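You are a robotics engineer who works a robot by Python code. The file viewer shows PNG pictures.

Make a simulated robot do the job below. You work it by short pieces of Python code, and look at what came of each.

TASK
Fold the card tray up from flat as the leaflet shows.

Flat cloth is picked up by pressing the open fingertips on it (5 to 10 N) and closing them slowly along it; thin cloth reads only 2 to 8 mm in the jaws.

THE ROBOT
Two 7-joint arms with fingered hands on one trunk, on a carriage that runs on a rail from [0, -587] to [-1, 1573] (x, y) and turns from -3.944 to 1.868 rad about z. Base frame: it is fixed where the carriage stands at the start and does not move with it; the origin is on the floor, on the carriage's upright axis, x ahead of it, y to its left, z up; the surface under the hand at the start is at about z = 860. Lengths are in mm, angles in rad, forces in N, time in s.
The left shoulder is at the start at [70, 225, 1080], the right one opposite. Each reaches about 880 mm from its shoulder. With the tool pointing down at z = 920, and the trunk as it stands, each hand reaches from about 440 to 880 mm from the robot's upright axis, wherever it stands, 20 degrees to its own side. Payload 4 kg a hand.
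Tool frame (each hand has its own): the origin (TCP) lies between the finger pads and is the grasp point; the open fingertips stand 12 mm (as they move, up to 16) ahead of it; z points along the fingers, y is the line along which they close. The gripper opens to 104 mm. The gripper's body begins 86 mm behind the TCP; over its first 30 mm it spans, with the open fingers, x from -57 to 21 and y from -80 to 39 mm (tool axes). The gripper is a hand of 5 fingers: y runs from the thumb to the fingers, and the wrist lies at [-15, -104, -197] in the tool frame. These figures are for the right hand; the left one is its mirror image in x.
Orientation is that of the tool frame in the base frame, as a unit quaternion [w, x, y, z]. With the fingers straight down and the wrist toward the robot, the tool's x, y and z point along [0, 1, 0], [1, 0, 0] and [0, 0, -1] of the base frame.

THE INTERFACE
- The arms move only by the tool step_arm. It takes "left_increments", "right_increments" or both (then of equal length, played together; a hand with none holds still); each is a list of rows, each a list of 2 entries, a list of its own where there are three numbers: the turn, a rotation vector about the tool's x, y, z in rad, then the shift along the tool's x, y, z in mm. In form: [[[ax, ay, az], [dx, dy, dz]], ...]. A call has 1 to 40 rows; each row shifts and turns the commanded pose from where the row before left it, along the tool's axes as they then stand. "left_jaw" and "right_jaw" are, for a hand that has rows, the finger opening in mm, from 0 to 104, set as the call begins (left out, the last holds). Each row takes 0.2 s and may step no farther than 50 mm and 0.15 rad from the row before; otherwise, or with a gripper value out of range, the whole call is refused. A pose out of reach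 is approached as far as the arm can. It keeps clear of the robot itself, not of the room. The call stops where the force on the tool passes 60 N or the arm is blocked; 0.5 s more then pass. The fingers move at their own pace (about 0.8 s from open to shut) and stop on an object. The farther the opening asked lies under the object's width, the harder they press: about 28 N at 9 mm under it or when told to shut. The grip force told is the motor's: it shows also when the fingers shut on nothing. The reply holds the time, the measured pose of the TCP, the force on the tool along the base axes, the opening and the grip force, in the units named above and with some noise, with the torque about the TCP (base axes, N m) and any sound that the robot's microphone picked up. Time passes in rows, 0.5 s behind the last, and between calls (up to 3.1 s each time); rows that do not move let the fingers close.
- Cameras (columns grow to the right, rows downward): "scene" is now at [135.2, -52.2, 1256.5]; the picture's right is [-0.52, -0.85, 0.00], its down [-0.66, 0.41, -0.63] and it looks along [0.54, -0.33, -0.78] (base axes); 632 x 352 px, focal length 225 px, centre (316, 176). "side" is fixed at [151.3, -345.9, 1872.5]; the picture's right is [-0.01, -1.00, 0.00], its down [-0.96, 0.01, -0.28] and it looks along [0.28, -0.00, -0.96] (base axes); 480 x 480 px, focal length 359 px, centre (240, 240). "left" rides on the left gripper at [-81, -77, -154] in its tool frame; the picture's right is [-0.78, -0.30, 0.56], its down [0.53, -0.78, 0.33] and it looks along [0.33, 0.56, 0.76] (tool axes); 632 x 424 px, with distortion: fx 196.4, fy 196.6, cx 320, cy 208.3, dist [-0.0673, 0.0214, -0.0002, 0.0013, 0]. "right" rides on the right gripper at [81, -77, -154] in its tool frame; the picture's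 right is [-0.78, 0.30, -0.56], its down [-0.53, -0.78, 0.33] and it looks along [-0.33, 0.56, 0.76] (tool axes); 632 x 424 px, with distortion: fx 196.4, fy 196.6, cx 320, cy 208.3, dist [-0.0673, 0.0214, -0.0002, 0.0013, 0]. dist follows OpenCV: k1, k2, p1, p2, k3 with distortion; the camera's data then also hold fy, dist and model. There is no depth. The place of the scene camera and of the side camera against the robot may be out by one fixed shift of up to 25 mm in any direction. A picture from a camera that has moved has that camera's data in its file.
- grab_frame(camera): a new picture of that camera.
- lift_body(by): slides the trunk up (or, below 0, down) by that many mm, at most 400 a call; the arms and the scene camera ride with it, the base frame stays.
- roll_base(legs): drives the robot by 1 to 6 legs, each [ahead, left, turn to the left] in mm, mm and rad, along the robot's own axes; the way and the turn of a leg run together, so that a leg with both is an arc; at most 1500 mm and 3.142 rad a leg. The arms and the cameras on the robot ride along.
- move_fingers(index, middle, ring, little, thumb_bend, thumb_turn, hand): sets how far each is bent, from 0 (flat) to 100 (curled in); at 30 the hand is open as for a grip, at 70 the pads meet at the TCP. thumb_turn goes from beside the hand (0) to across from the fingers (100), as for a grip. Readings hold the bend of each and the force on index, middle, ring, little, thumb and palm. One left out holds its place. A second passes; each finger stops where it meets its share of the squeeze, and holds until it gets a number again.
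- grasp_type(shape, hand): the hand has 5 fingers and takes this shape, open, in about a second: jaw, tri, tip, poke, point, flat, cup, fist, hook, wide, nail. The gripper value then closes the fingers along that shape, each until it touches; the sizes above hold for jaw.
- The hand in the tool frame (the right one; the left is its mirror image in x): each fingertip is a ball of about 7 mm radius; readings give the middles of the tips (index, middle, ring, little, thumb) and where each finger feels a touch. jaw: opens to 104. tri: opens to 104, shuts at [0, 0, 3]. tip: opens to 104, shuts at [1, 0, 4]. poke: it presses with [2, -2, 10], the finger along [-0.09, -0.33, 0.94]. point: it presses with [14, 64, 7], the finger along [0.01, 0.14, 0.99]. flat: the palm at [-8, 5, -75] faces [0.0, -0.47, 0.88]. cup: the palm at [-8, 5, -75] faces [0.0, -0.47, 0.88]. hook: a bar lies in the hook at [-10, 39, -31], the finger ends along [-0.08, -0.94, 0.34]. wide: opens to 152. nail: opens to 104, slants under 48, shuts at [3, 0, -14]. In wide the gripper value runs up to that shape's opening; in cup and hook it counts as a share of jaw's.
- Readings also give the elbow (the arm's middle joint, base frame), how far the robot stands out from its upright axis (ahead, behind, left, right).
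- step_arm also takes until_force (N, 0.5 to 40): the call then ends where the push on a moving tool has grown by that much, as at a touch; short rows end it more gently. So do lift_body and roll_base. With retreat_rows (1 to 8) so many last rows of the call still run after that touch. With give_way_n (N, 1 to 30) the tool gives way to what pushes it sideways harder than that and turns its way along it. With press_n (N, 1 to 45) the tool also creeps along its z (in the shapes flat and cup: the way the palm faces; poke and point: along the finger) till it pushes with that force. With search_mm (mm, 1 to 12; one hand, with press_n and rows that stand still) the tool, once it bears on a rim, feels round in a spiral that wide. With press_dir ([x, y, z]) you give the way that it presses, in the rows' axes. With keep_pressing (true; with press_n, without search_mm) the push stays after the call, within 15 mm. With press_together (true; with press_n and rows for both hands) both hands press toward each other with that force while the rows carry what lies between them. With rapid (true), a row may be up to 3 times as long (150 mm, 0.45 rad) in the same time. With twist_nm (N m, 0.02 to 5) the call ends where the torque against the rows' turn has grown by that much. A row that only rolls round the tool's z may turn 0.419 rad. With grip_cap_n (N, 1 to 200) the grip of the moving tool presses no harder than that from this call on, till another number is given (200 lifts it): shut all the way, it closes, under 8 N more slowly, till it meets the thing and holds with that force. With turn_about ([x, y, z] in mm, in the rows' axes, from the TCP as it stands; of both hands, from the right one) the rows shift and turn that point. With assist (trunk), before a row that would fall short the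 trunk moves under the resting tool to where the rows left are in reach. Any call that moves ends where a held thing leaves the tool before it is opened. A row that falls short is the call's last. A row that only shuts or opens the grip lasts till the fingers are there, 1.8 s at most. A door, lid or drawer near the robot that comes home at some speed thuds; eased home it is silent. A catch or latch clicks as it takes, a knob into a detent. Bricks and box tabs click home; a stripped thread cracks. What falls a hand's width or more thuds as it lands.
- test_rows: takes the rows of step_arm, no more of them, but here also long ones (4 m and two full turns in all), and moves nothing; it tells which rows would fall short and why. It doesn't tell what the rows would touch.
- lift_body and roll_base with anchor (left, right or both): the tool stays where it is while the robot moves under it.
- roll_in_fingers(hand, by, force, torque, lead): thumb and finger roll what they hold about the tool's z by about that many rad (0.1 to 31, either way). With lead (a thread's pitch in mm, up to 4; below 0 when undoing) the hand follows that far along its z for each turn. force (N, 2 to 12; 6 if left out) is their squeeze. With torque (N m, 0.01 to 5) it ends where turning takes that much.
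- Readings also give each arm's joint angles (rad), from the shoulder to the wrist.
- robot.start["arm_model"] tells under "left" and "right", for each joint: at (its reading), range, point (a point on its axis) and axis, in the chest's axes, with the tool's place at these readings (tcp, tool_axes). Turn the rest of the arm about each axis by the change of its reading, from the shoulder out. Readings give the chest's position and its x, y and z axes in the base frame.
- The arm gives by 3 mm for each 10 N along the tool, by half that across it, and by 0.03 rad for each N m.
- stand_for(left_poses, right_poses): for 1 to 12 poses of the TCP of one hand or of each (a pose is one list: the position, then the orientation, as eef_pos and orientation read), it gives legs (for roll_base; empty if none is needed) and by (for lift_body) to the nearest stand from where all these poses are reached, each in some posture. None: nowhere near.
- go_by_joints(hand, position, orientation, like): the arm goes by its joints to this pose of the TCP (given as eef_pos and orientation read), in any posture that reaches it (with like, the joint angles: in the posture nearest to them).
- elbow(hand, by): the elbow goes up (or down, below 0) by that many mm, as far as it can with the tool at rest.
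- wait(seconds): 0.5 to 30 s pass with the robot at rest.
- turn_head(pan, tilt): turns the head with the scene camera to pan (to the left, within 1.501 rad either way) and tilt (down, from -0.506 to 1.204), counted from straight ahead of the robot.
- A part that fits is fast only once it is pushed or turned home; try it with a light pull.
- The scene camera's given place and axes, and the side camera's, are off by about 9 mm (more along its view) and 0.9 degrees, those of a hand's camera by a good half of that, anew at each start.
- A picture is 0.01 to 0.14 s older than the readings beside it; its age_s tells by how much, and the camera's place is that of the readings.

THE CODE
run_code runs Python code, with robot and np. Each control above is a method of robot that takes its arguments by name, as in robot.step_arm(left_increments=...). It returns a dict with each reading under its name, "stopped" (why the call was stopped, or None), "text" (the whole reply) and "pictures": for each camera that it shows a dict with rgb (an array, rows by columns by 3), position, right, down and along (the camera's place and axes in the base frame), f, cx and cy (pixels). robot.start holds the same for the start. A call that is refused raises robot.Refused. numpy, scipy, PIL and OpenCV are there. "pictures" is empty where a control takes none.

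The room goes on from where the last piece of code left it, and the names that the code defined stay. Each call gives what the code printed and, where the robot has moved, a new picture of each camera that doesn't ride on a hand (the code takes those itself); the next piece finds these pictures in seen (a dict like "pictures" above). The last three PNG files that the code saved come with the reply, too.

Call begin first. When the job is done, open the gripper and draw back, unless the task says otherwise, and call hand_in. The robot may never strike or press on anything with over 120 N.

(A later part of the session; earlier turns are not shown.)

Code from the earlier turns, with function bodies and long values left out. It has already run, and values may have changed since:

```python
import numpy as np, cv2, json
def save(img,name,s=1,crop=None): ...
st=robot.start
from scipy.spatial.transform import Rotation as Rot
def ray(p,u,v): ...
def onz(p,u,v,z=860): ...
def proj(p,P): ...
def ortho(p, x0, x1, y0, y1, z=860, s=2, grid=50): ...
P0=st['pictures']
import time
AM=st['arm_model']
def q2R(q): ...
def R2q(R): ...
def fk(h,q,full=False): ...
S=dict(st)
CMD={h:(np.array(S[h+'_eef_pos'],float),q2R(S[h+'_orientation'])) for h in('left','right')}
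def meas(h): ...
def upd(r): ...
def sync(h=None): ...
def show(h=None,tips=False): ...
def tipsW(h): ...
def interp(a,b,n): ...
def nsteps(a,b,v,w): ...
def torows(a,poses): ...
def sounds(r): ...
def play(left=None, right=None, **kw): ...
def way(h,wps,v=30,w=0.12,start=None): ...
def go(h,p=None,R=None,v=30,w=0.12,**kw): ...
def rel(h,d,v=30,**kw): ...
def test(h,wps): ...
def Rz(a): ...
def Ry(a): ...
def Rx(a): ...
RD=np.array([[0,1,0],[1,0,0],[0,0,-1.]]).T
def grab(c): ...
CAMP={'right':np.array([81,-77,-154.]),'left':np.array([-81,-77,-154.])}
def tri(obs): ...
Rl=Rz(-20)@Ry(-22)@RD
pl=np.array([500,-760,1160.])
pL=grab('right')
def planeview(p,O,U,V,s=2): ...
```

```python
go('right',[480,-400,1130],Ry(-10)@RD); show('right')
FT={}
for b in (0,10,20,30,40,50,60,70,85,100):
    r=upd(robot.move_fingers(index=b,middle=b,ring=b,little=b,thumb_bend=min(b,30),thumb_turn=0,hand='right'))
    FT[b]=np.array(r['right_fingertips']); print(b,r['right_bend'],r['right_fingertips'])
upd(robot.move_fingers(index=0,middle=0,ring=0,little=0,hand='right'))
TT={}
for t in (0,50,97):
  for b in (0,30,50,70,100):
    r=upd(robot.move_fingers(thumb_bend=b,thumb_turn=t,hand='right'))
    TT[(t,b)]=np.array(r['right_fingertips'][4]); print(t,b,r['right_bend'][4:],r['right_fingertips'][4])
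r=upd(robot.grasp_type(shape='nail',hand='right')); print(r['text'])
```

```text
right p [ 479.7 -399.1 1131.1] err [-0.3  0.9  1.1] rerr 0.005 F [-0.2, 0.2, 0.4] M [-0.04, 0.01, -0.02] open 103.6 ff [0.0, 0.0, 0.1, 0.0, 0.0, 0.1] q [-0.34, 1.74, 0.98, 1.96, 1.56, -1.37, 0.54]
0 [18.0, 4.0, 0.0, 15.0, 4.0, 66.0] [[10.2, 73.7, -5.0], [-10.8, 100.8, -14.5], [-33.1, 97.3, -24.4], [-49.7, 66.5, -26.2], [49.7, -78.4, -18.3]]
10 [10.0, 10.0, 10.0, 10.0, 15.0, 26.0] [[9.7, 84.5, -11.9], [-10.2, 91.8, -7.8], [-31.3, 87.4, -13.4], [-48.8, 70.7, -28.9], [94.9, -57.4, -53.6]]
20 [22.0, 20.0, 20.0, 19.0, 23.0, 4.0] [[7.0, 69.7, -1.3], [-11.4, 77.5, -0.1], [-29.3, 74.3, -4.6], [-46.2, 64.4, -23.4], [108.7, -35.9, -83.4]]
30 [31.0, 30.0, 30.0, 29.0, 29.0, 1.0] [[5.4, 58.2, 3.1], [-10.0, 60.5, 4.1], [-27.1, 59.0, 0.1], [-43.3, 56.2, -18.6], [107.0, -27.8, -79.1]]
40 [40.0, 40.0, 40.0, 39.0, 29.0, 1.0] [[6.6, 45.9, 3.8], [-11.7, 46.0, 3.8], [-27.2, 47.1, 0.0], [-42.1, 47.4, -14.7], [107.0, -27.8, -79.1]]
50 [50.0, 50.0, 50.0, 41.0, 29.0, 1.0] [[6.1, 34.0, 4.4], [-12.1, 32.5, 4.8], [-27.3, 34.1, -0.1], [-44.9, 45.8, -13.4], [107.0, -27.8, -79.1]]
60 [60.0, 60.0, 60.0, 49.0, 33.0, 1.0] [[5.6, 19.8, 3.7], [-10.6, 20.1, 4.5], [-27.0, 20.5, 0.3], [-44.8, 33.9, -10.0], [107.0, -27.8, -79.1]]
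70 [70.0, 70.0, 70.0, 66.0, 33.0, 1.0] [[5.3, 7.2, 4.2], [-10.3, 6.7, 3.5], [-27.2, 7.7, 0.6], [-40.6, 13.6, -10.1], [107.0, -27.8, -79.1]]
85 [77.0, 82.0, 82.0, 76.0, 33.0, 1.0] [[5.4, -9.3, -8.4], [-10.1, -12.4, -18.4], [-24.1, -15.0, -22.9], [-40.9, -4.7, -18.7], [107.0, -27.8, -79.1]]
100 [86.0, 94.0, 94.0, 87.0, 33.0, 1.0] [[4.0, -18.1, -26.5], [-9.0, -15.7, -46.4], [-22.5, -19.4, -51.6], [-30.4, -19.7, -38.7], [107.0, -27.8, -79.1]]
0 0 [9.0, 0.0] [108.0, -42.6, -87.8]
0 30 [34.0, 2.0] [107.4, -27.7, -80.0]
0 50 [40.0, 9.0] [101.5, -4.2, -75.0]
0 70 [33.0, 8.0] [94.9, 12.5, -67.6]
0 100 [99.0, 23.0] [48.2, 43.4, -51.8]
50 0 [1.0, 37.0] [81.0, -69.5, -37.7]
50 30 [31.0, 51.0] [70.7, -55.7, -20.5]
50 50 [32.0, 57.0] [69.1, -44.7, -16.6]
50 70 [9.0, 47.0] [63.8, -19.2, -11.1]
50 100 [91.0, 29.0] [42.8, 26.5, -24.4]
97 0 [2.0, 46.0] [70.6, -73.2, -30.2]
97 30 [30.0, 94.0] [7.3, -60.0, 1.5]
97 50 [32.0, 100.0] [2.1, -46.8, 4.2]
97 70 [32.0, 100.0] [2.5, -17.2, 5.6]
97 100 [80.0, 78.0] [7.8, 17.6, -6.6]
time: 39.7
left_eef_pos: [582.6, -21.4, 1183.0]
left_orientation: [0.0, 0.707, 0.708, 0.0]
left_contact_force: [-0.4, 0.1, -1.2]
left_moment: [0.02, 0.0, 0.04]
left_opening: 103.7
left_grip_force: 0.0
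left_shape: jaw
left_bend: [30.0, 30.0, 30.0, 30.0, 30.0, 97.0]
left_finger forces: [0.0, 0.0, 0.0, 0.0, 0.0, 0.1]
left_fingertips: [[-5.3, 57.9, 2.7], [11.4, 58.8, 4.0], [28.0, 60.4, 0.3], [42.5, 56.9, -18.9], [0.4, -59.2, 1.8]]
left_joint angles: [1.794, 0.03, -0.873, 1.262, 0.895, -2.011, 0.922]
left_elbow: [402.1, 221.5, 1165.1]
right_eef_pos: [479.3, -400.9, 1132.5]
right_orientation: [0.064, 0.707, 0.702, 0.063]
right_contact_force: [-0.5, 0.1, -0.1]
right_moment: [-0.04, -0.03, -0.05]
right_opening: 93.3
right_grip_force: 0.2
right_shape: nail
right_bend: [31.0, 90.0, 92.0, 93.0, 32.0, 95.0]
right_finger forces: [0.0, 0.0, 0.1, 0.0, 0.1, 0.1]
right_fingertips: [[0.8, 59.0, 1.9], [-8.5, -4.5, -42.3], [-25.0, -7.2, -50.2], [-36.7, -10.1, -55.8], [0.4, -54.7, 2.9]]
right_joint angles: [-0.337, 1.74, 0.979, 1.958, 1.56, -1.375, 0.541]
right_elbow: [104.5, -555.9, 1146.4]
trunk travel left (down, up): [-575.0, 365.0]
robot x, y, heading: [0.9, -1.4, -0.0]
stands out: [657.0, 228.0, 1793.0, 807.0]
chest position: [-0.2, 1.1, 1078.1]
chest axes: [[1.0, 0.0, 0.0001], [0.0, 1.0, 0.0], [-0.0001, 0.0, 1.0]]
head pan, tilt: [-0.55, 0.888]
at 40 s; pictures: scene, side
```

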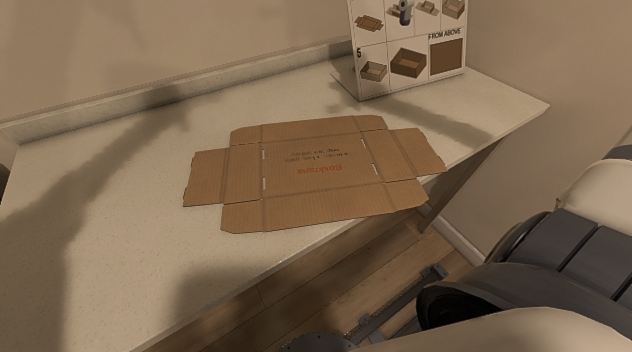

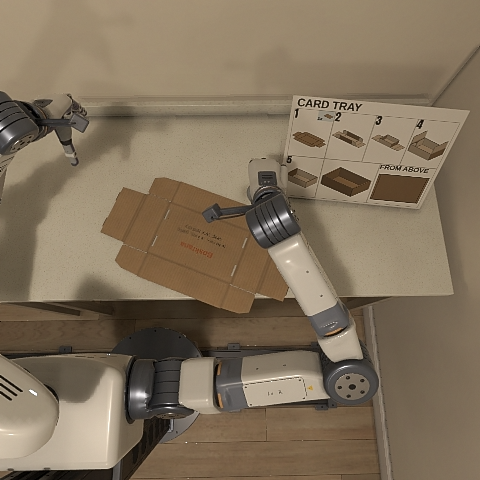

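```python
go('left',[560,250,1130],Ry(-10)@RD)
t=test('right',[([400,-120,1140],Rz(80)@Ry(-15)@RD)])
go('right',[400,-120,1140],Rz(80)@Ry(-15)@RD); 
upd(robot.turn_head(pan=-0.4,tilt=0.15))
show()
ims=[]
def jaw(h,o,n=4,**kw):
    return play(**{h:[CMD[h]]*n},**{h+'_jaw':o},**kw)
for o in (104,45,20):
    jaw('right',o,6); print(o,S['right_opening'],S['right_fingertips'],S['right_bend'])
    p=grab('scene'); ims.append(p)
    pr=grab('right')
c=proj(p,CMD['right'][0])[0].astype(int); print(c)
save(np.hstack([i['rgb'][max(0,c[1]-150):c[1]+40,c[0]-80:c[0]+90] for i in ims]),'a.png',3)
save(pr,'b.png',4,(250,150,450,350))
```

```text
every row is in reach
right fingertips at the last pose, as now bent (base frame): [[409.0, -64.0, 1154.0], [406.0, -137.0, 1186.0], [421.0, -145.0, 1192.0], [432.0, -151.0, 1199.0], [390.0, -177.0, 1125.0]]
left p [ 558.   249.1 1129.4] err [-2.  -0.9 -0.6] rerr 0.004 F [0.0, -0.3, 0.5] M [0.0, 0.01, 0.0] open 103.7 ff [0.0, 0.0, 0.0, 0.1, 0.0, 0.1] q [1.76, 0.95, -1.08, 1.9, 1.23, -1.64, 0.85]
right p [ 399.3 -120.6 1141.5] err [-0.7 -0.6  1.5] rerr 0.002 F [-0.5, 0.6, -0.7] M [-0.02, 0.0, 0.02] open 94.5 ff [0.1, 0.1, 0.1, 0.0, 0.0, 0.0] q [-0.69, 2.09, 1.25, 1.99, 2.57, -1.0, -0.53]
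104 94.5 [[1.3, 57.4, 2.4], [-8.9, -3.9, -46.2], [-24.6, -6.8, -55.4], [-35.6, -8.8, -61.9], [-0.3, -59.8, 0.8]] [31.0, 93.0, 95.0, 96.0, 19.0, 98.0]
45 45.2 [[0.9, 28.6, -13.8], [-8.9, -3.9, -46.2], [-24.6, -6.8, -55.4], [-37.2, -7.6, -61.8], [0.7, -31.2, -14.5]] [62.0, 93.0, 95.0, 96.0, 39.0, 100.0]
20 20.9 [[3.2, 18.3, -14.3], [-8.9, -3.9, -46.2], [-24.6, -6.8, -55.4], [-36.0, -7.9, -61.6], [3.4, -18.1, -14.8]] [72.0, 93.0, 95.0, 96.0, 50.0, 100.0]
[294 318]
at 56 s; pictures: scene, side, a.png, b.png
```

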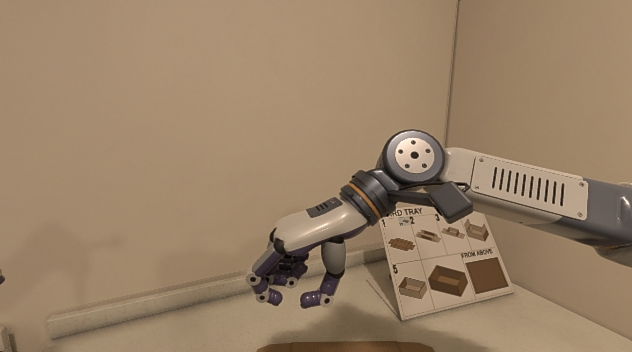

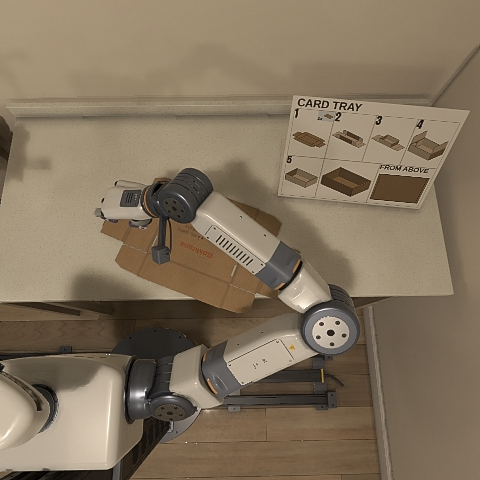

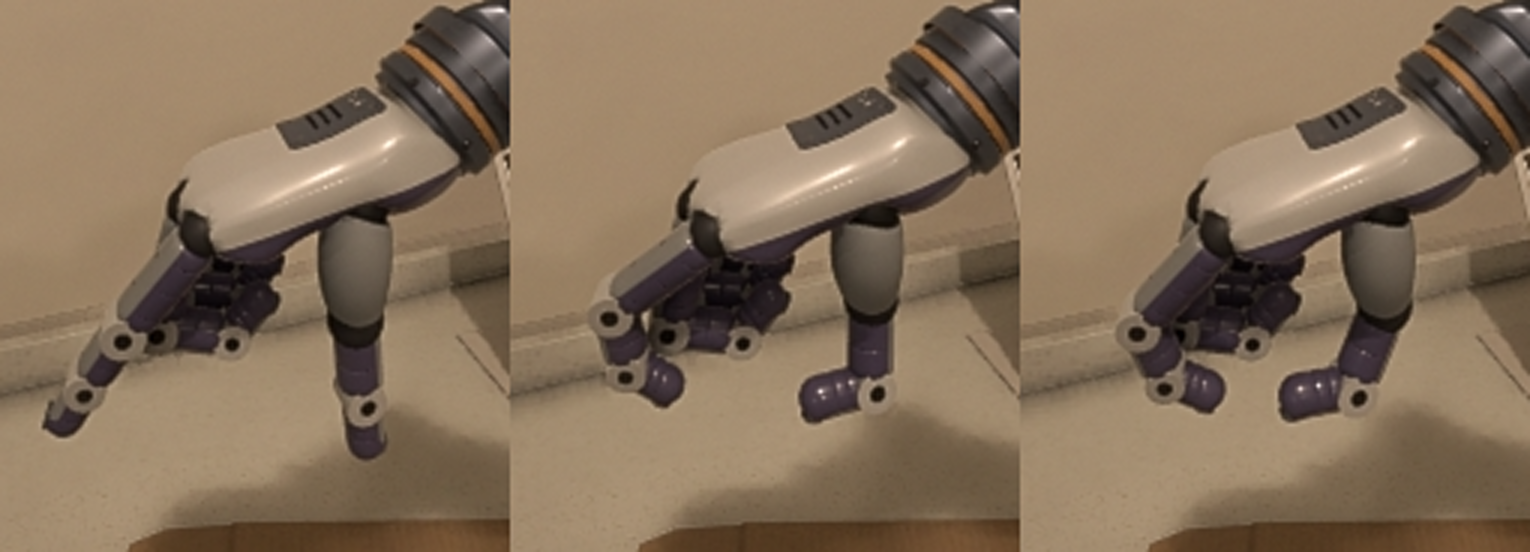

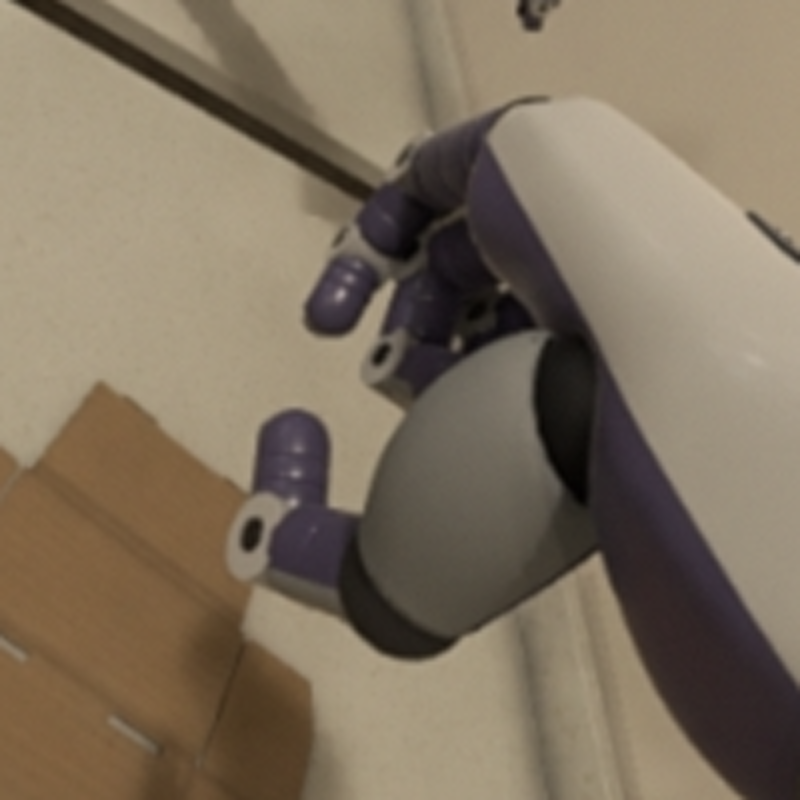

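```python
go('right',[400,-130,1200],Rz(75)@RD)
upd(robot.turn_head(pan=-0.3,tilt=0.1))
ims=[];SH={}
def snap(name):
    p=grab('scene'); P,R=meas('right')
    im=planeview(p,P+R@np.array([0,130,-200.]),R@np.array([0,-260,0.]),R@np.array([0,0,230.]),1.8).copy()
    for y in range(-120,130,20):
        for z in range(-180,30,20):
            cv2.drawMarker(im,(int((130-y)*1.8),int((z+200)*1.8)),(255,255,0) if (y==0 or z==0) else (0,255,255),0,3,1)
    for t in S['right_fingertips']:
        cv2.circle(im,(int((130-t[1])*1.8),int((t[2]+200)*1.8)),12,(255,0,0),1)
    cv2.putText(im,name,(5,20),0,0.7,(255,255,255),2); ims.append(im); SH[name]=np.array(S['right_fingertips']); print(name,S['right_fingertips'],S['right_bend'],S['right_opening'])
for sh in('hook','point','poke','jaw','wide'):
    upd(robot.grasp_type(shape=sh,hand='right')); upd(robot.wait(seconds=1.5)); snap(sh)
upd(robot.move_fingers(index=0,middle=100,ring=100,little=100,thumb_bend=70,thumb_turn=97,hand='right')); upd(robot.wait(seconds=2.5)); snap('idx0')
save(np.vstack([np.hstack(ims[:3]),np.hstack(ims[3:])]),'a.png')
```

```text
hook [[7.9, 33.1, -16.1], [-10.0, 37.1, -10.3], [-28.5, 30.9, -15.7], [-46.7, 21.3, -30.1], [50.1, 48.1, -41.9]] [59.0, 53.0, 58.0, 67.0, 77.0, 13.0] 40.1
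point [[13.5, 62.0, 0.1], [-8.6, -7.2, -56.7], [-24.8, -10.5, -63.0], [-36.7, -10.0, -65.7], [18.1, 31.3, -27.0]] [29.0, 100.0, 100.0, 100.0, 99.0, 87.0] 0.2
poke [[1.9, 1.0, 3.2], [-9.7, -4.4, -46.8], [-24.8, -7.8, -55.3], [-37.2, -9.2, -62.8], [6.0, -3.4, -41.1]] [71.0, 93.0, 95.0, 96.0, 100.0, 100.0] 0.2
jaw [[6.8, 57.4, 2.7], [-10.3, 58.8, 3.1], [-27.1, 58.7, 0.3], [-43.2, 57.2, -19.4], [-0.6, -59.7, 1.8]] [31.0, 30.0, 30.0, 30.0, 34.0, 97.0] 96.8
wide [[6.7, 82.2, -14.6], [-11.7, 82.9, -12.8], [-27.9, 82.4, -16.9], [-45.0, 77.8, -38.2], [0.4, -83.1, -14.8]] [15.0, 16.0, 13.0, 0.0, 0.0, 100.0] 152.0
idx0 [[11.9, 96.5, -24.0], [-9.6, -8.3, -55.3], [-24.0, -15.9, -57.0], [-32.2, -19.9, -45.3], [2.5, -8.0, 3.1]] [0.0, 99.0, 96.0, 89.0, 77.0, 97.0] 93.3
at 76 s; pictures: scene, side, a.png
```

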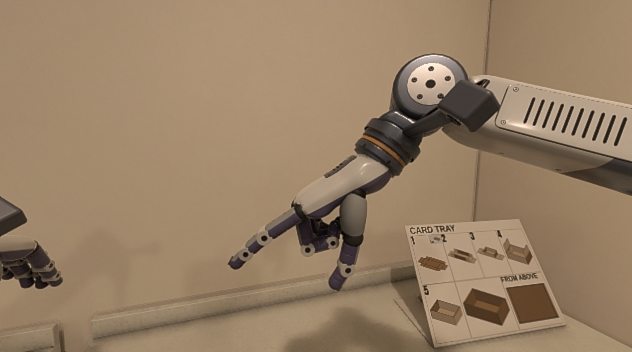

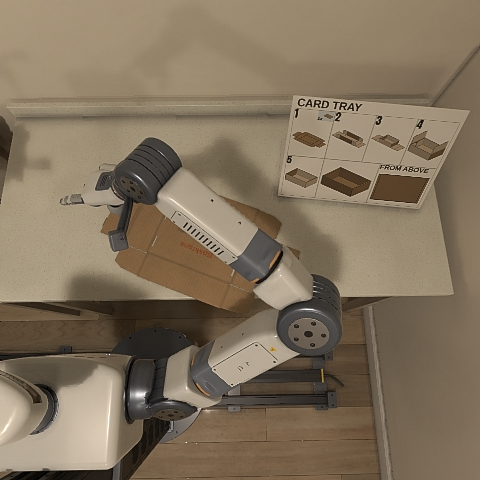

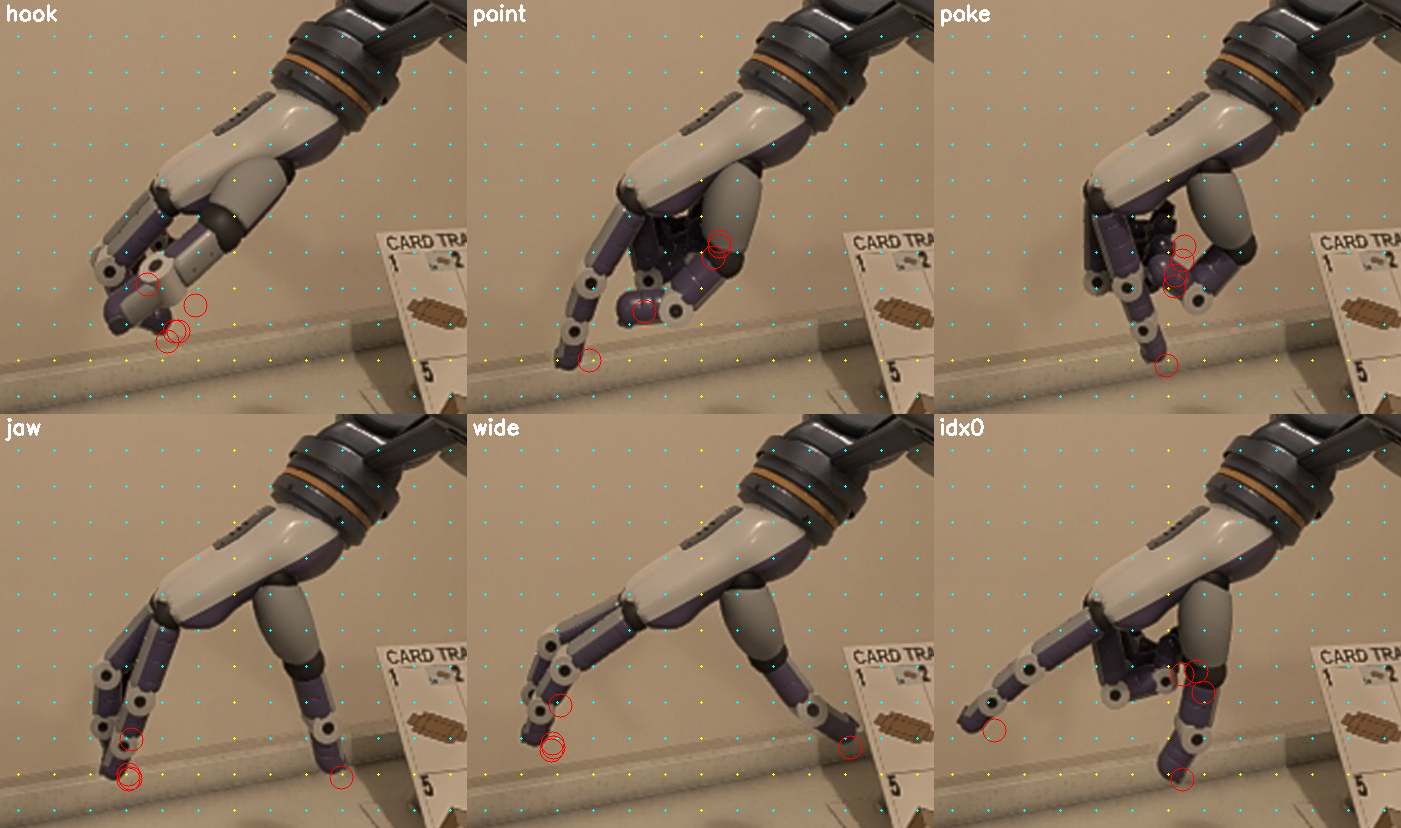

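```python
upd(robot.grasp_type(shape='jaw',hand='right'))
go('right',[460,-200,1100],Rz(10)@RD,right_jaw=104)
upd(robot.lift_body(by=100)); upd(robot.roll_base(legs=[[0,-80,0]])); sync()
print(S['robot x, y, heading'],S['chest position'])
upd(robot.turn_head(pan=-0.1,tilt=0.9))
test('right',[([440,-248,1000],Rz(-21.7)@RD),([440,-248,870],None),([520,-80,870],RD)])
go('right',[440,-248,1000],Rz(-21.7)@RD); show()
go('left',[520,120,1080],Rz(-30)@RD)
show('left')
A1={'left':grab('left'),'right':grab('right'),'scene':grab('scene'),'side':grab('side')}
save(A1['left'],'a.png',2);save(A1['right'],'b.png',2)
```

```text
[-0.8, -79.5, 0.001] [-0.5, -83.1, 1180.4]
right hand would fall short: row 2, 3 (row 2: joint 1, 2 at its end (1 is at the shoulder); short by 26.0 mm and 0.0 rad; another posture of the arm reaches the last pose; with assist the robot looks for a place from which the rows are in reach)
right fingertips at the last pose, as now bent (base frame): [[578.0, -74.0, 866.0], [579.0, -91.0, 865.0], [580.0, -108.0, 869.0], [576.0, -122.0, 888.0], [461.0, -80.0, 867.0]]
left p [ 555.1  167.3 1230.6] err [-0.7  1.7 -0.4] rerr 0.003 F [0.3, 0.4, 0.1] M [-0.01, 0.01, 0.02] open 103.7 ff [0.1, 0.0, 0.1, 0.0, 0.0, 0.0] q [1.77, 0.95, -1.09, 1.9, 1.23, -1.64, 0.85]
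right p [ 439.9 -248.4  998.3] err [-0.1 -0.4 -1.7] rerr 0.007 F [0.1, 0.3, 0.0] M [0.02, 0.03, 0.0] open 96.4 ff [0.1, 0.1, 0.0, 0.0, 0.0, 0.1] q [-0.86, 2.5, 0.88, 2.38, 1.19, -1.31, 2.11]
left p [ 519.3  121.6 1079.2] err [-0.7  1.6 -0.8] rerr 0.003 F [-0.2, -0.1, 0.2] M [0.03, -0.03, -0.02] open 103.9 ff [0.0, 0.0, 0.0, 0.0, 0.0, 0.1] q [1.5, 1.05, -1.17, 2.04, 1.4, -1.31, 0.46]
at 90 s; pictures: scene, side, a.png, b.png
```

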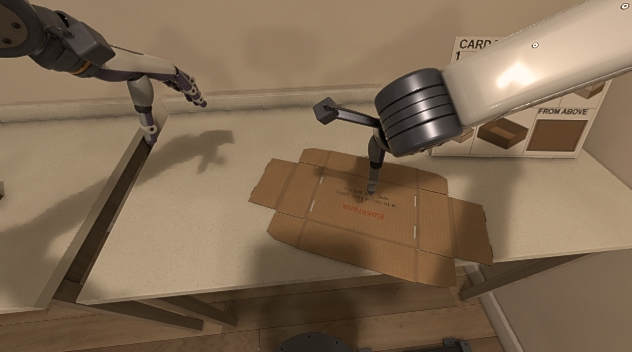

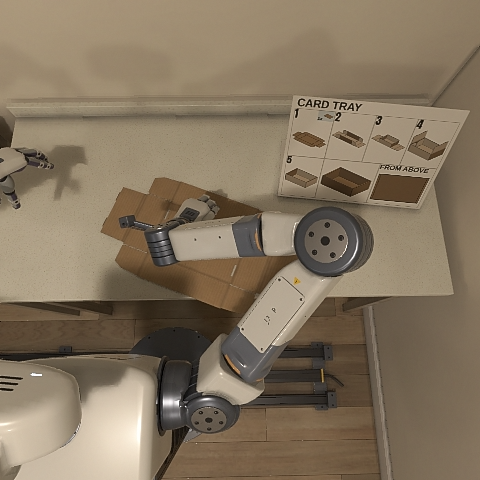

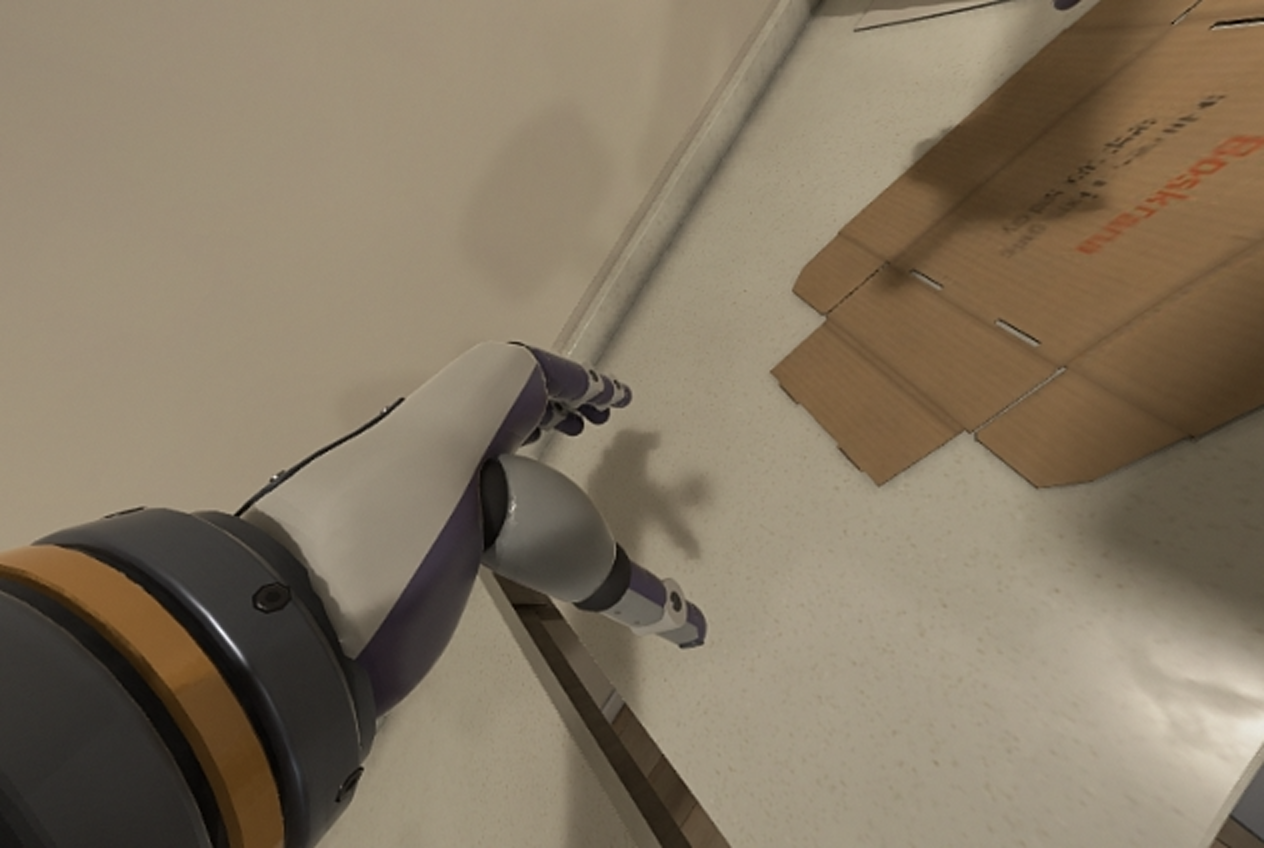

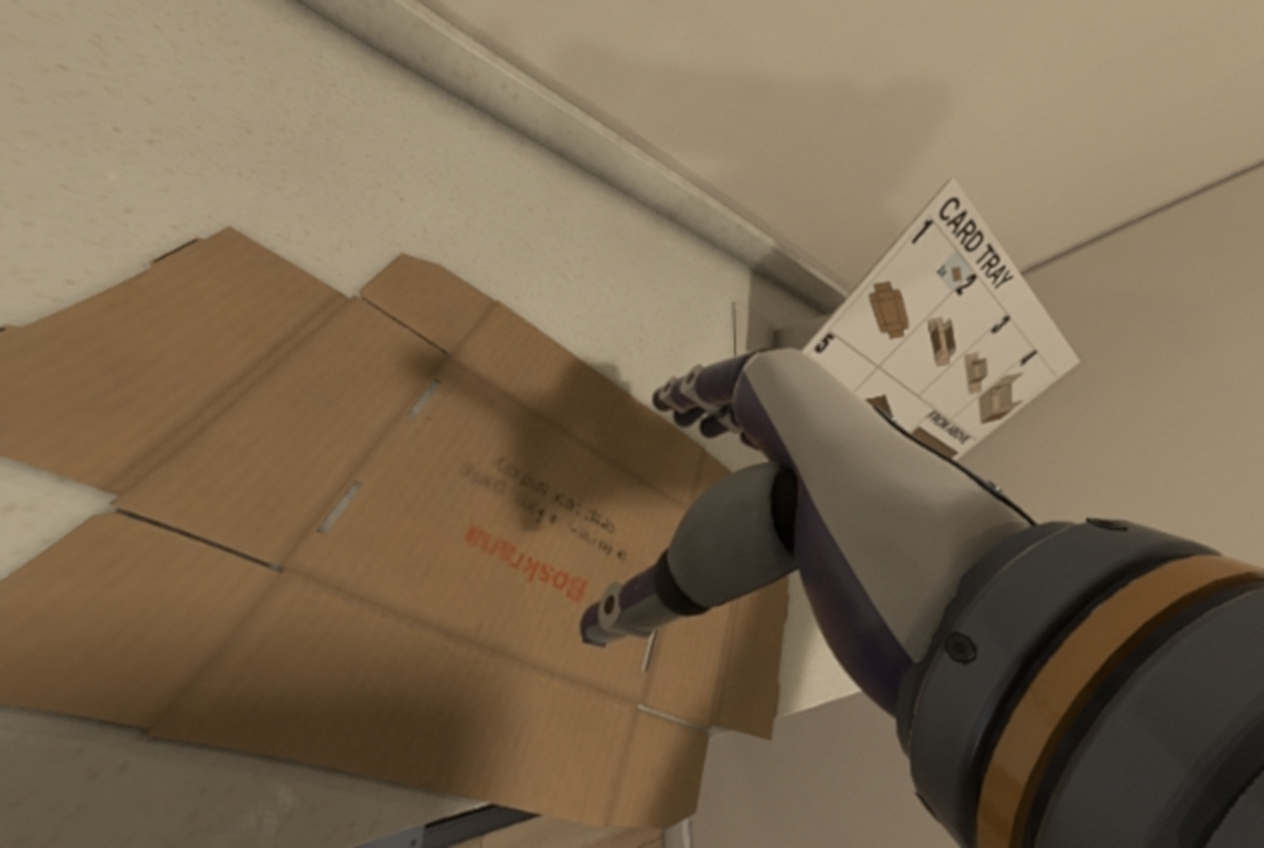

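```python
LIM=np.array(AM['left']['range'])
def chest():
    return np.array(S['chest position'],float),np.array(S['chest axes'],float).T
def ik(h,p,R,q0,ch=None,it=60,center=0.0):
    c,C=ch or chest(); p=C.T@(np.array(p,float)-c); R=C.T@R; q=np.array(q0,float)
    for i in range(it):
        P,Rt,pts,axs=fk(h,q,True)
        e=np.r_[(p-P)/300,Rot.from_matrix(R@Rt.T).as_rotvec()]
        J=np.vstack([np.cross(axs,P-pts).T/300,axs.T])
        Ji=J.T@np.linalg.inv(J@J.T+1e-4*np.eye(6)); dq=Ji@e
        if center and i<it-8:
            m=(q-LIM.mean(1))/(LIM[:,1]-LIM[:,0])*2
            dq+=(np.eye(7)-Ji@J)@(-center*m**3)
        elif np.linalg.norm(e)<1e-4: break
        dq*=min(1,0.4/max(1e-9,abs(dq).max())); q=np.clip(q+dq,LIM[:,0],LIM[:,1])
    P,Rt,pts,axs=fk(h,q,True); err=np.linalg.norm(np.r_[(p-P)/300,Rot.from_matrix(R@Rt.T).as_rotvec()])
    return q,err,c+C@pts[3]
def margin(q): return np.minimum(q-LIM[:,0],LIM[:,1]-q).min()
def sols(h,p,R,n=24,ch=None,pr=True):
    rng=np.random.default_rng(0); out=[]
    for i in range(n):
        q,e,el=ik(h,p,R,rng.uniform(LIM[:,0],LIM[:,1]),ch,center=0.5)
        if e<3e-3 and not any(abs(q-o[0]).max()<0.35 for o in out): out.append((q,el))
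    out.sort(key=lambda o:-margin(o[0]))
    if pr:
        for q,el in out: print('   ',np.round(q,2).tolist(),'m %.2f'%margin(q),'elbow',el)
    return out
t0=time.time()
for p,R in(([440,-248,870],Rz(-21.7)@RD),([520,-80,870],RD),([520,-280,900],Rz(90)@RD)):
    print(p); sols('right',p,R)
print(time.time()-t0,S['right_elbow'],S['left_elbow'])
```

```text
[440, -248, 870]
    [1.49, 0.78, -1.91, 2.31, -2.48, 1.6, -1.11] m 0.20 elbow [ 322.6 -532.  1152.5]
    [0.9, 0.79, -1.28, 2.31, 0.44, -1.83, 1.66] m 0.18 elbow [ 270.9 -534.6 1028.3]
    [0.14, 0.11, -0.37, 2.31, -0.3, -1.9, 0.61] m 0.10 elbow [ 133.5 -336.5  847.2]
    [0.12, 0.08, -0.36, 2.31, 2.82, 1.89, -2.57] m 0.05 elbow [ 129.6 -325.6  845.7]
[520, -80, 870]
    [1.58, 0.32, -1.93, 1.88, -2.35, 1.3, -1.35] m 0.51 elbow [ 397.9 -395.5 1177.5]
    [0.87, 0.3, -1.14, 1.88, 0.33, -1.7, 1.18] m 0.31 elbow [ 327.  -388.5  973.5]
[520, -280, 900]
    [1.26, 0.95, -1.39, 1.64, -1.21, 1.13, 2.12] m 0.87 elbow [ 274.8 -570.5 1118.6]
    [0.95, 0.86, -0.93, 1.64, 1.72, -1.35, -0.97] m 0.66 elbow [ 266.1 -553.9 1054.7]
    [-1.06, 2.48, 0.5, 1.64, -0.19, 0.69, 1.48] m 0.08 elbow [ 317.7 -506.6 1298.9]
    [2.0, -0.35, 2.49, 1.64, 1.47, 1.4, 0.49] m 0.05 elbow [ 369.7 -200.3 1301.2]
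2.311549663543701 [293.3, -498.1, 1352.5] [253.1, 429.4, 1175.3]
at 90 s; pictures: none, as the robot has not moved
```

```python
go('right',[480,-250,1080],RD); show('right')
tgt=([480,-250,1060],Rz(10)@RD)
o=sols('right',*tgt)
q1,e,el=ik('right',*tgt,[1.5,1.0,-1.3,2.1,1.2,-1.4,0.9]); print(np.round(q1,2).tolist(),e,el)
q0=np.array(S['right_joint angles']); c,C=chest()
for s in np.linspace(0,1,7):
    P,Rt,pts,axs=fk('right',q0+(q1-q0)*s,True); print(c+P,c+pts[3],c+pts[5])
```

```text
right p [ 479.5 -248.3 1078.8] err [-0.5  1.7 -1.2] rerr 0.004 F [0.3, 0.1, 0.0] M [0.01, 0.02, 0.01] open 96.4 ff [0.0, 0.0, 0.1, 0.1, 0.0, 0.0] q [-0.7, 2.34, 0.92, 2.24, 1.38, -1.1, 1.43]
    [1.75, 1.0, -1.5, 2.25, -1.93, 1.38, -2.02] m 0.26 elbow [ 267.2 -580.5 1218.4]
    [1.59, 0.98, -1.32, 2.25, 1.18, -1.47, 1.08] m 0.26 elbow [ 274.  -578.  1189.9]
    [-0.62, 2.35, 0.74, 2.25, 1.37, -0.87, 1.28] m 0.22 elbow [ 225.7 -539.1 1373.2]
    [-0.57, 2.39, 0.68, 2.25, -1.76, 0.81, -1.84] m 0.18 elbow [ 221.6 -529.6 1387.2]
[1.55, 0.98, -1.27, 2.25, 1.17, -1.49, 1.08] 6.608982731169998e-08 [ 275.7 -576.9 1182.8]
[ 478.6 -249.3 1078.6] [ 237.8 -540.  1361.5] [ 374.6 -262.8 1276.3]
[ 482.7 -385.9 1112.3] [ 143.9 -592.3 1348.9] [ 363.2 -363.6 1300.1]
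[ 460.1 -461.9 1104.2] [  83.3 -628.4 1289.2] [ 341.2 -437.8 1292.2]
[ 452.5 -463.8 1070.4] [  76.6 -645.  1211.7] [ 337.  -464.9 1262. ]
[ 465.3 -405.3 1045.9] [ 122.9 -641.1 1152.3] [ 356.3 -438.8 1238.4]
[ 478.3 -320.8 1045.8] [ 200.6 -617.6 1139.3] [ 378.3 -370.3 1239.7]
[ 480. -250. 1060.] [ 275.7 -576.9 1182.8] [ 379.8 -283.  1257.3]
at 93 s; pictures: scene, side
```

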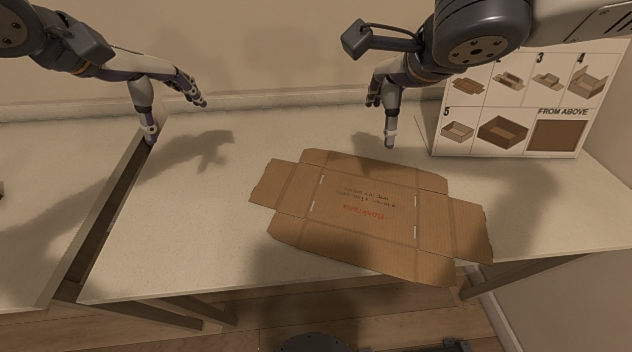

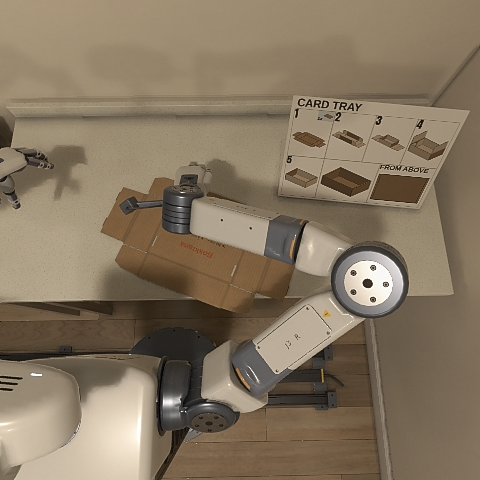

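```python
def gj(h,p,R,like):
    r=upd(robot.go_by_joints(hand=h,position=list(map(float,p)),orientation=R2q(R),like=[float(x) for x in like])); CMD[h]=(np.array(p,float),R); 
    s=sounds(r)
    if s or r['stopped']: print(s,r['stopped']); sync(h)
    return r
gj('right',*tgt,q1); show('right')
Rd=Rz(-21.7)@RD
test('right',[([442,-248,900],Rd),([442,-248,870],None),([520,-80,870],RD)])
go('right',[442,-248,905],Rd); show('right',True)
r=go('right',[442,-248,855],v=3,until_force=3); show('right',True); print(r['text'])
```

```text
right p [ 478.8 -250.2 1061.3] err [-1.2 -0.2  1.3] rerr 0.003 F [-0.2, -1.1, -0.4] M [0.01, 0.0, -0.02] open 96.4 ff [0.0, 0.0, 0.0, 0.1, 0.0, 0.0] q [1.52, 0.97, -1.23, 2.26, 1.16, -1.52, 1.07]
every row is in reach
right fingertips at the last pose, as now bent (base frame): [[578.0, -74.0, 867.0], [579.0, -91.0, 866.0], [580.0, -108.0, 870.0], [576.0, -123.0, 889.0], [461.0, -80.0, 868.0]]
right p [ 440.5 -246.9  904.9] err [-1.5  1.1 -0.1] rerr 0.002 F [0.2, 0.1, 0.7] M [0.02, -0.03, -0.01] open 96.4 ff [0.1, 0.0, 0.1, 0.1, 0.0, 0.0] q [1.23, 0.82, -1.5, 2.36, 0.66, -1.8, 1.81]
  bend [31.0, 30.0, 30.0, 31.0, 33.0, 98.0] tips [[497.3, -262.8, 901.5], [491.0, -278.4, 899.9], [485.9, -295.3, 904.4], [476.8, -307.8, 923.7], [385.0, -225.2, 901.9]]
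NOTE ["stopped in row 13 (right hand): the force on the tool changed by as much as was asked; the commanded pose now lies on the row's line, as far along as the tool got"]
STOPPED stopped in row 13 (right hand): the force on the tool changed by as much as was asked; the commanded pose now lies on the row's line, as far along as the tool got
right p [ 441.4 -247.3  873.8] err [0. 0. 0.] rerr 0.000 F [0.0, 0.2, 2.0] M [0.01, -0.07, 0.04] open 96.8 ff [0.0, 1.0, 0.1, 0.0, 0.0, 0.0] q [1.17, 0.82, -1.54, 2.32, 0.56, -1.75, 1.82]
  bend [31.0, 30.0, 30.0, 31.0, 33.0, 97.0] tips [[498.3, -263.1, 870.7], [492.1, -278.7, 869.1], [486.9, -295.6, 873.6], [477.8, -308.0, 892.9], [385.8, -225.8, 870.5]]
time: 104.9
left_eef_pos: [519.4, 122.1, 1080.8]
left_orientation: [0.001, 0.865, 0.501, 0.0]
left_contact_force: [0.3, 0.5, 1.0]
left_moment: [0.02, -0.02, -0.02]
left_opening: 103.9
left_grip_force: 0.1
left_shape: jaw
left_bend: [30.0, 30.0, 30.0, 30.0, 30.0, 97.0]
left_finger forces: [0.0, 0.0, 0.0, 0.1, 0.0, 0.1]
left_fingertips: [[-5.3, 57.9, 2.7], [11.4, 58.8, 4.0], [28.0, 60.4, 0.3], [42.5, 56.9, -18.9], [0.4, -59.2, 1.8]]
left_joint angles: [1.503, 1.049, -1.161, 2.032, 1.414, -1.321, 0.463]
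left_elbow: [255.3, 428.4, 1168.4]
right_eef_pos: [441.4, -247.3, 873.8]
right_orientation: [0.002, 0.826, 0.563, 0.001]
right_contact_force: [0.0, 0.2, 2.0]
right_moment: [0.01, -0.07, 0.04]
right_opening: 96.8
right_grip_force: 0.1
right_shape: jaw
right_bend: [31.0, 30.0, 30.0, 31.0, 33.0, 97.0]
right_finger forces: [0.0, 1.0, 0.1, 0.0, 0.0, 0.0]
right_fingertips: [[6.1, 58.7, 3.4], [-10.7, 58.6, 5.0], [-28.3, 60.0, 0.5], [-43.2, 56.2, -18.8], [-0.3, -59.6, 3.0]]
right_touch: [-, [-9.0, 61.4, 11.9], -, -, -]
right_joint angles: [1.169, 0.82, -1.538, 2.321, 0.565, -1.747, 1.815]
right_elbow: [294.2, -540.5, 1079.0]
right joints allow a turn about the tool's z of: [1.047, -4.712]
trunk travel left (down, up): [-671.0, 269.0]
robot x, y, heading: [-0.8, -79.6, 0.001]
stands out: [600.0, 228.0, 1874.0, 726.0]
chest position: [-0.3, -79.8, 1176.1]
chest axes: [[1.0, 0.0001, 0.0003], [-0.0001, 1.0, -0.0001], [-0.0003, 0.0001, 1.0]]
head pan, tilt: [-0.101, 0.899]
stopped in row 13 (right hand): the force on the tool changed by as much as was asked; the commanded pose now lies on the row's line, as far along as the tool got
at 105 s; pictures: scene, side
```

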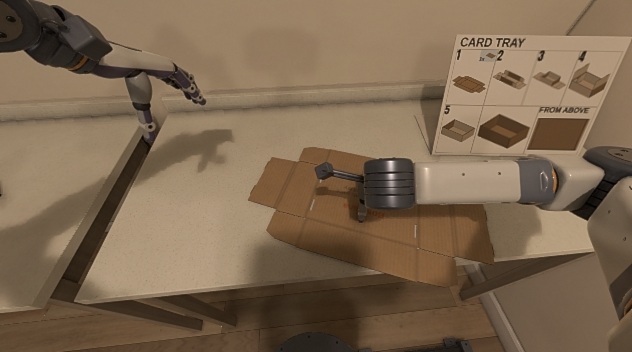

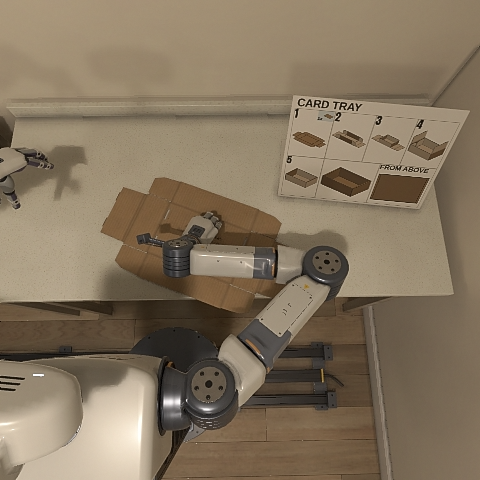

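```python
r=play(right=[CMD['right']]*6,press_n=6); show('right',True)
z=CMD['right'][0][2]
CMD['right']=(CMD['right'][0],Rd)
r=play(right=way('right',[([525,-80,z],RD)],v=8,w=0.03),press_n=6); show('right',True)
CMD['right']=(CMD['right'][0],RD)
rel('right',[0,0,30],v=8); go('right',[500,-260,1050],Rz(20)@RD); show('right')
go('left',[520,120,1050],Rz(-10)@RD)
A2={c:grab(c) for c in('left','right','scene','side')}
save(ortho(A2['left'],330,720,-400,240,z=862,s=2),'a.png');save(ortho(A2['right'],330,720,-400,240,z=862,s=2),'b.png');save(ortho(A2['scene'],330,720,-400,240,z=862,s=2),'c.png')
```

```text
right p [ 442.3 -248.6  874.8] err [0. 0. 0.] rerr 0.000 F [-0.5, 0.4, 7.7] M [-0.25, -0.38, -0.02] open 96.8 ff [0.0, 7.5, 0.0, 0.0, 0.1, 0.0] q [1.16, 0.82, -1.54, 2.32, 0.55, -1.75, 1.82]
  bend [31.0, 30.0, 30.0, 31.0, 33.0, 97.0] tips [[499.2, -264.5, 872.2], [493.0, -280.1, 870.6], [487.7, -296.9, 875.1], [478.5, -309.3, 894.4], [386.8, -227.1, 871.0]]
right p [524.  -81.3 872.6] err [0. 0. 0.] rerr 0.000 F [-1.8, -2.2, 6.4] M [-0.08, -0.33, -0.16] open 96.7 ff [0.1, 6.2, 0.1, 0.0, 0.1, 0.0] q [1.22, 0.37, -1.51, 1.88, 0.58, -1.56, 1.49]
  bend [31.0, 30.0, 30.0, 31.0, 33.0, 97.0] tips [[582.8, -75.6, 869.9], [582.6, -92.4, 868.4], [583.8, -109.9, 873.1], [579.7, -124.7, 892.4], [464.4, -81.3, 868.8]]
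right p [ 500.7 -258.5 1048. ] err [ 0.7  1.5 -2. ] rerr 0.007 F [-0.2, -0.6, -0.1] M [0.01, 0.01, 0.0] open 97.0 ff [0.1, 0.0, 0.0, 0.1, 0.0, 0.0] q [1.45, 1.0, -1.19, 2.17, 1.21, -1.39, 0.8]
at 120 s; pictures: scene, side, a.png, b.png, c.png
```

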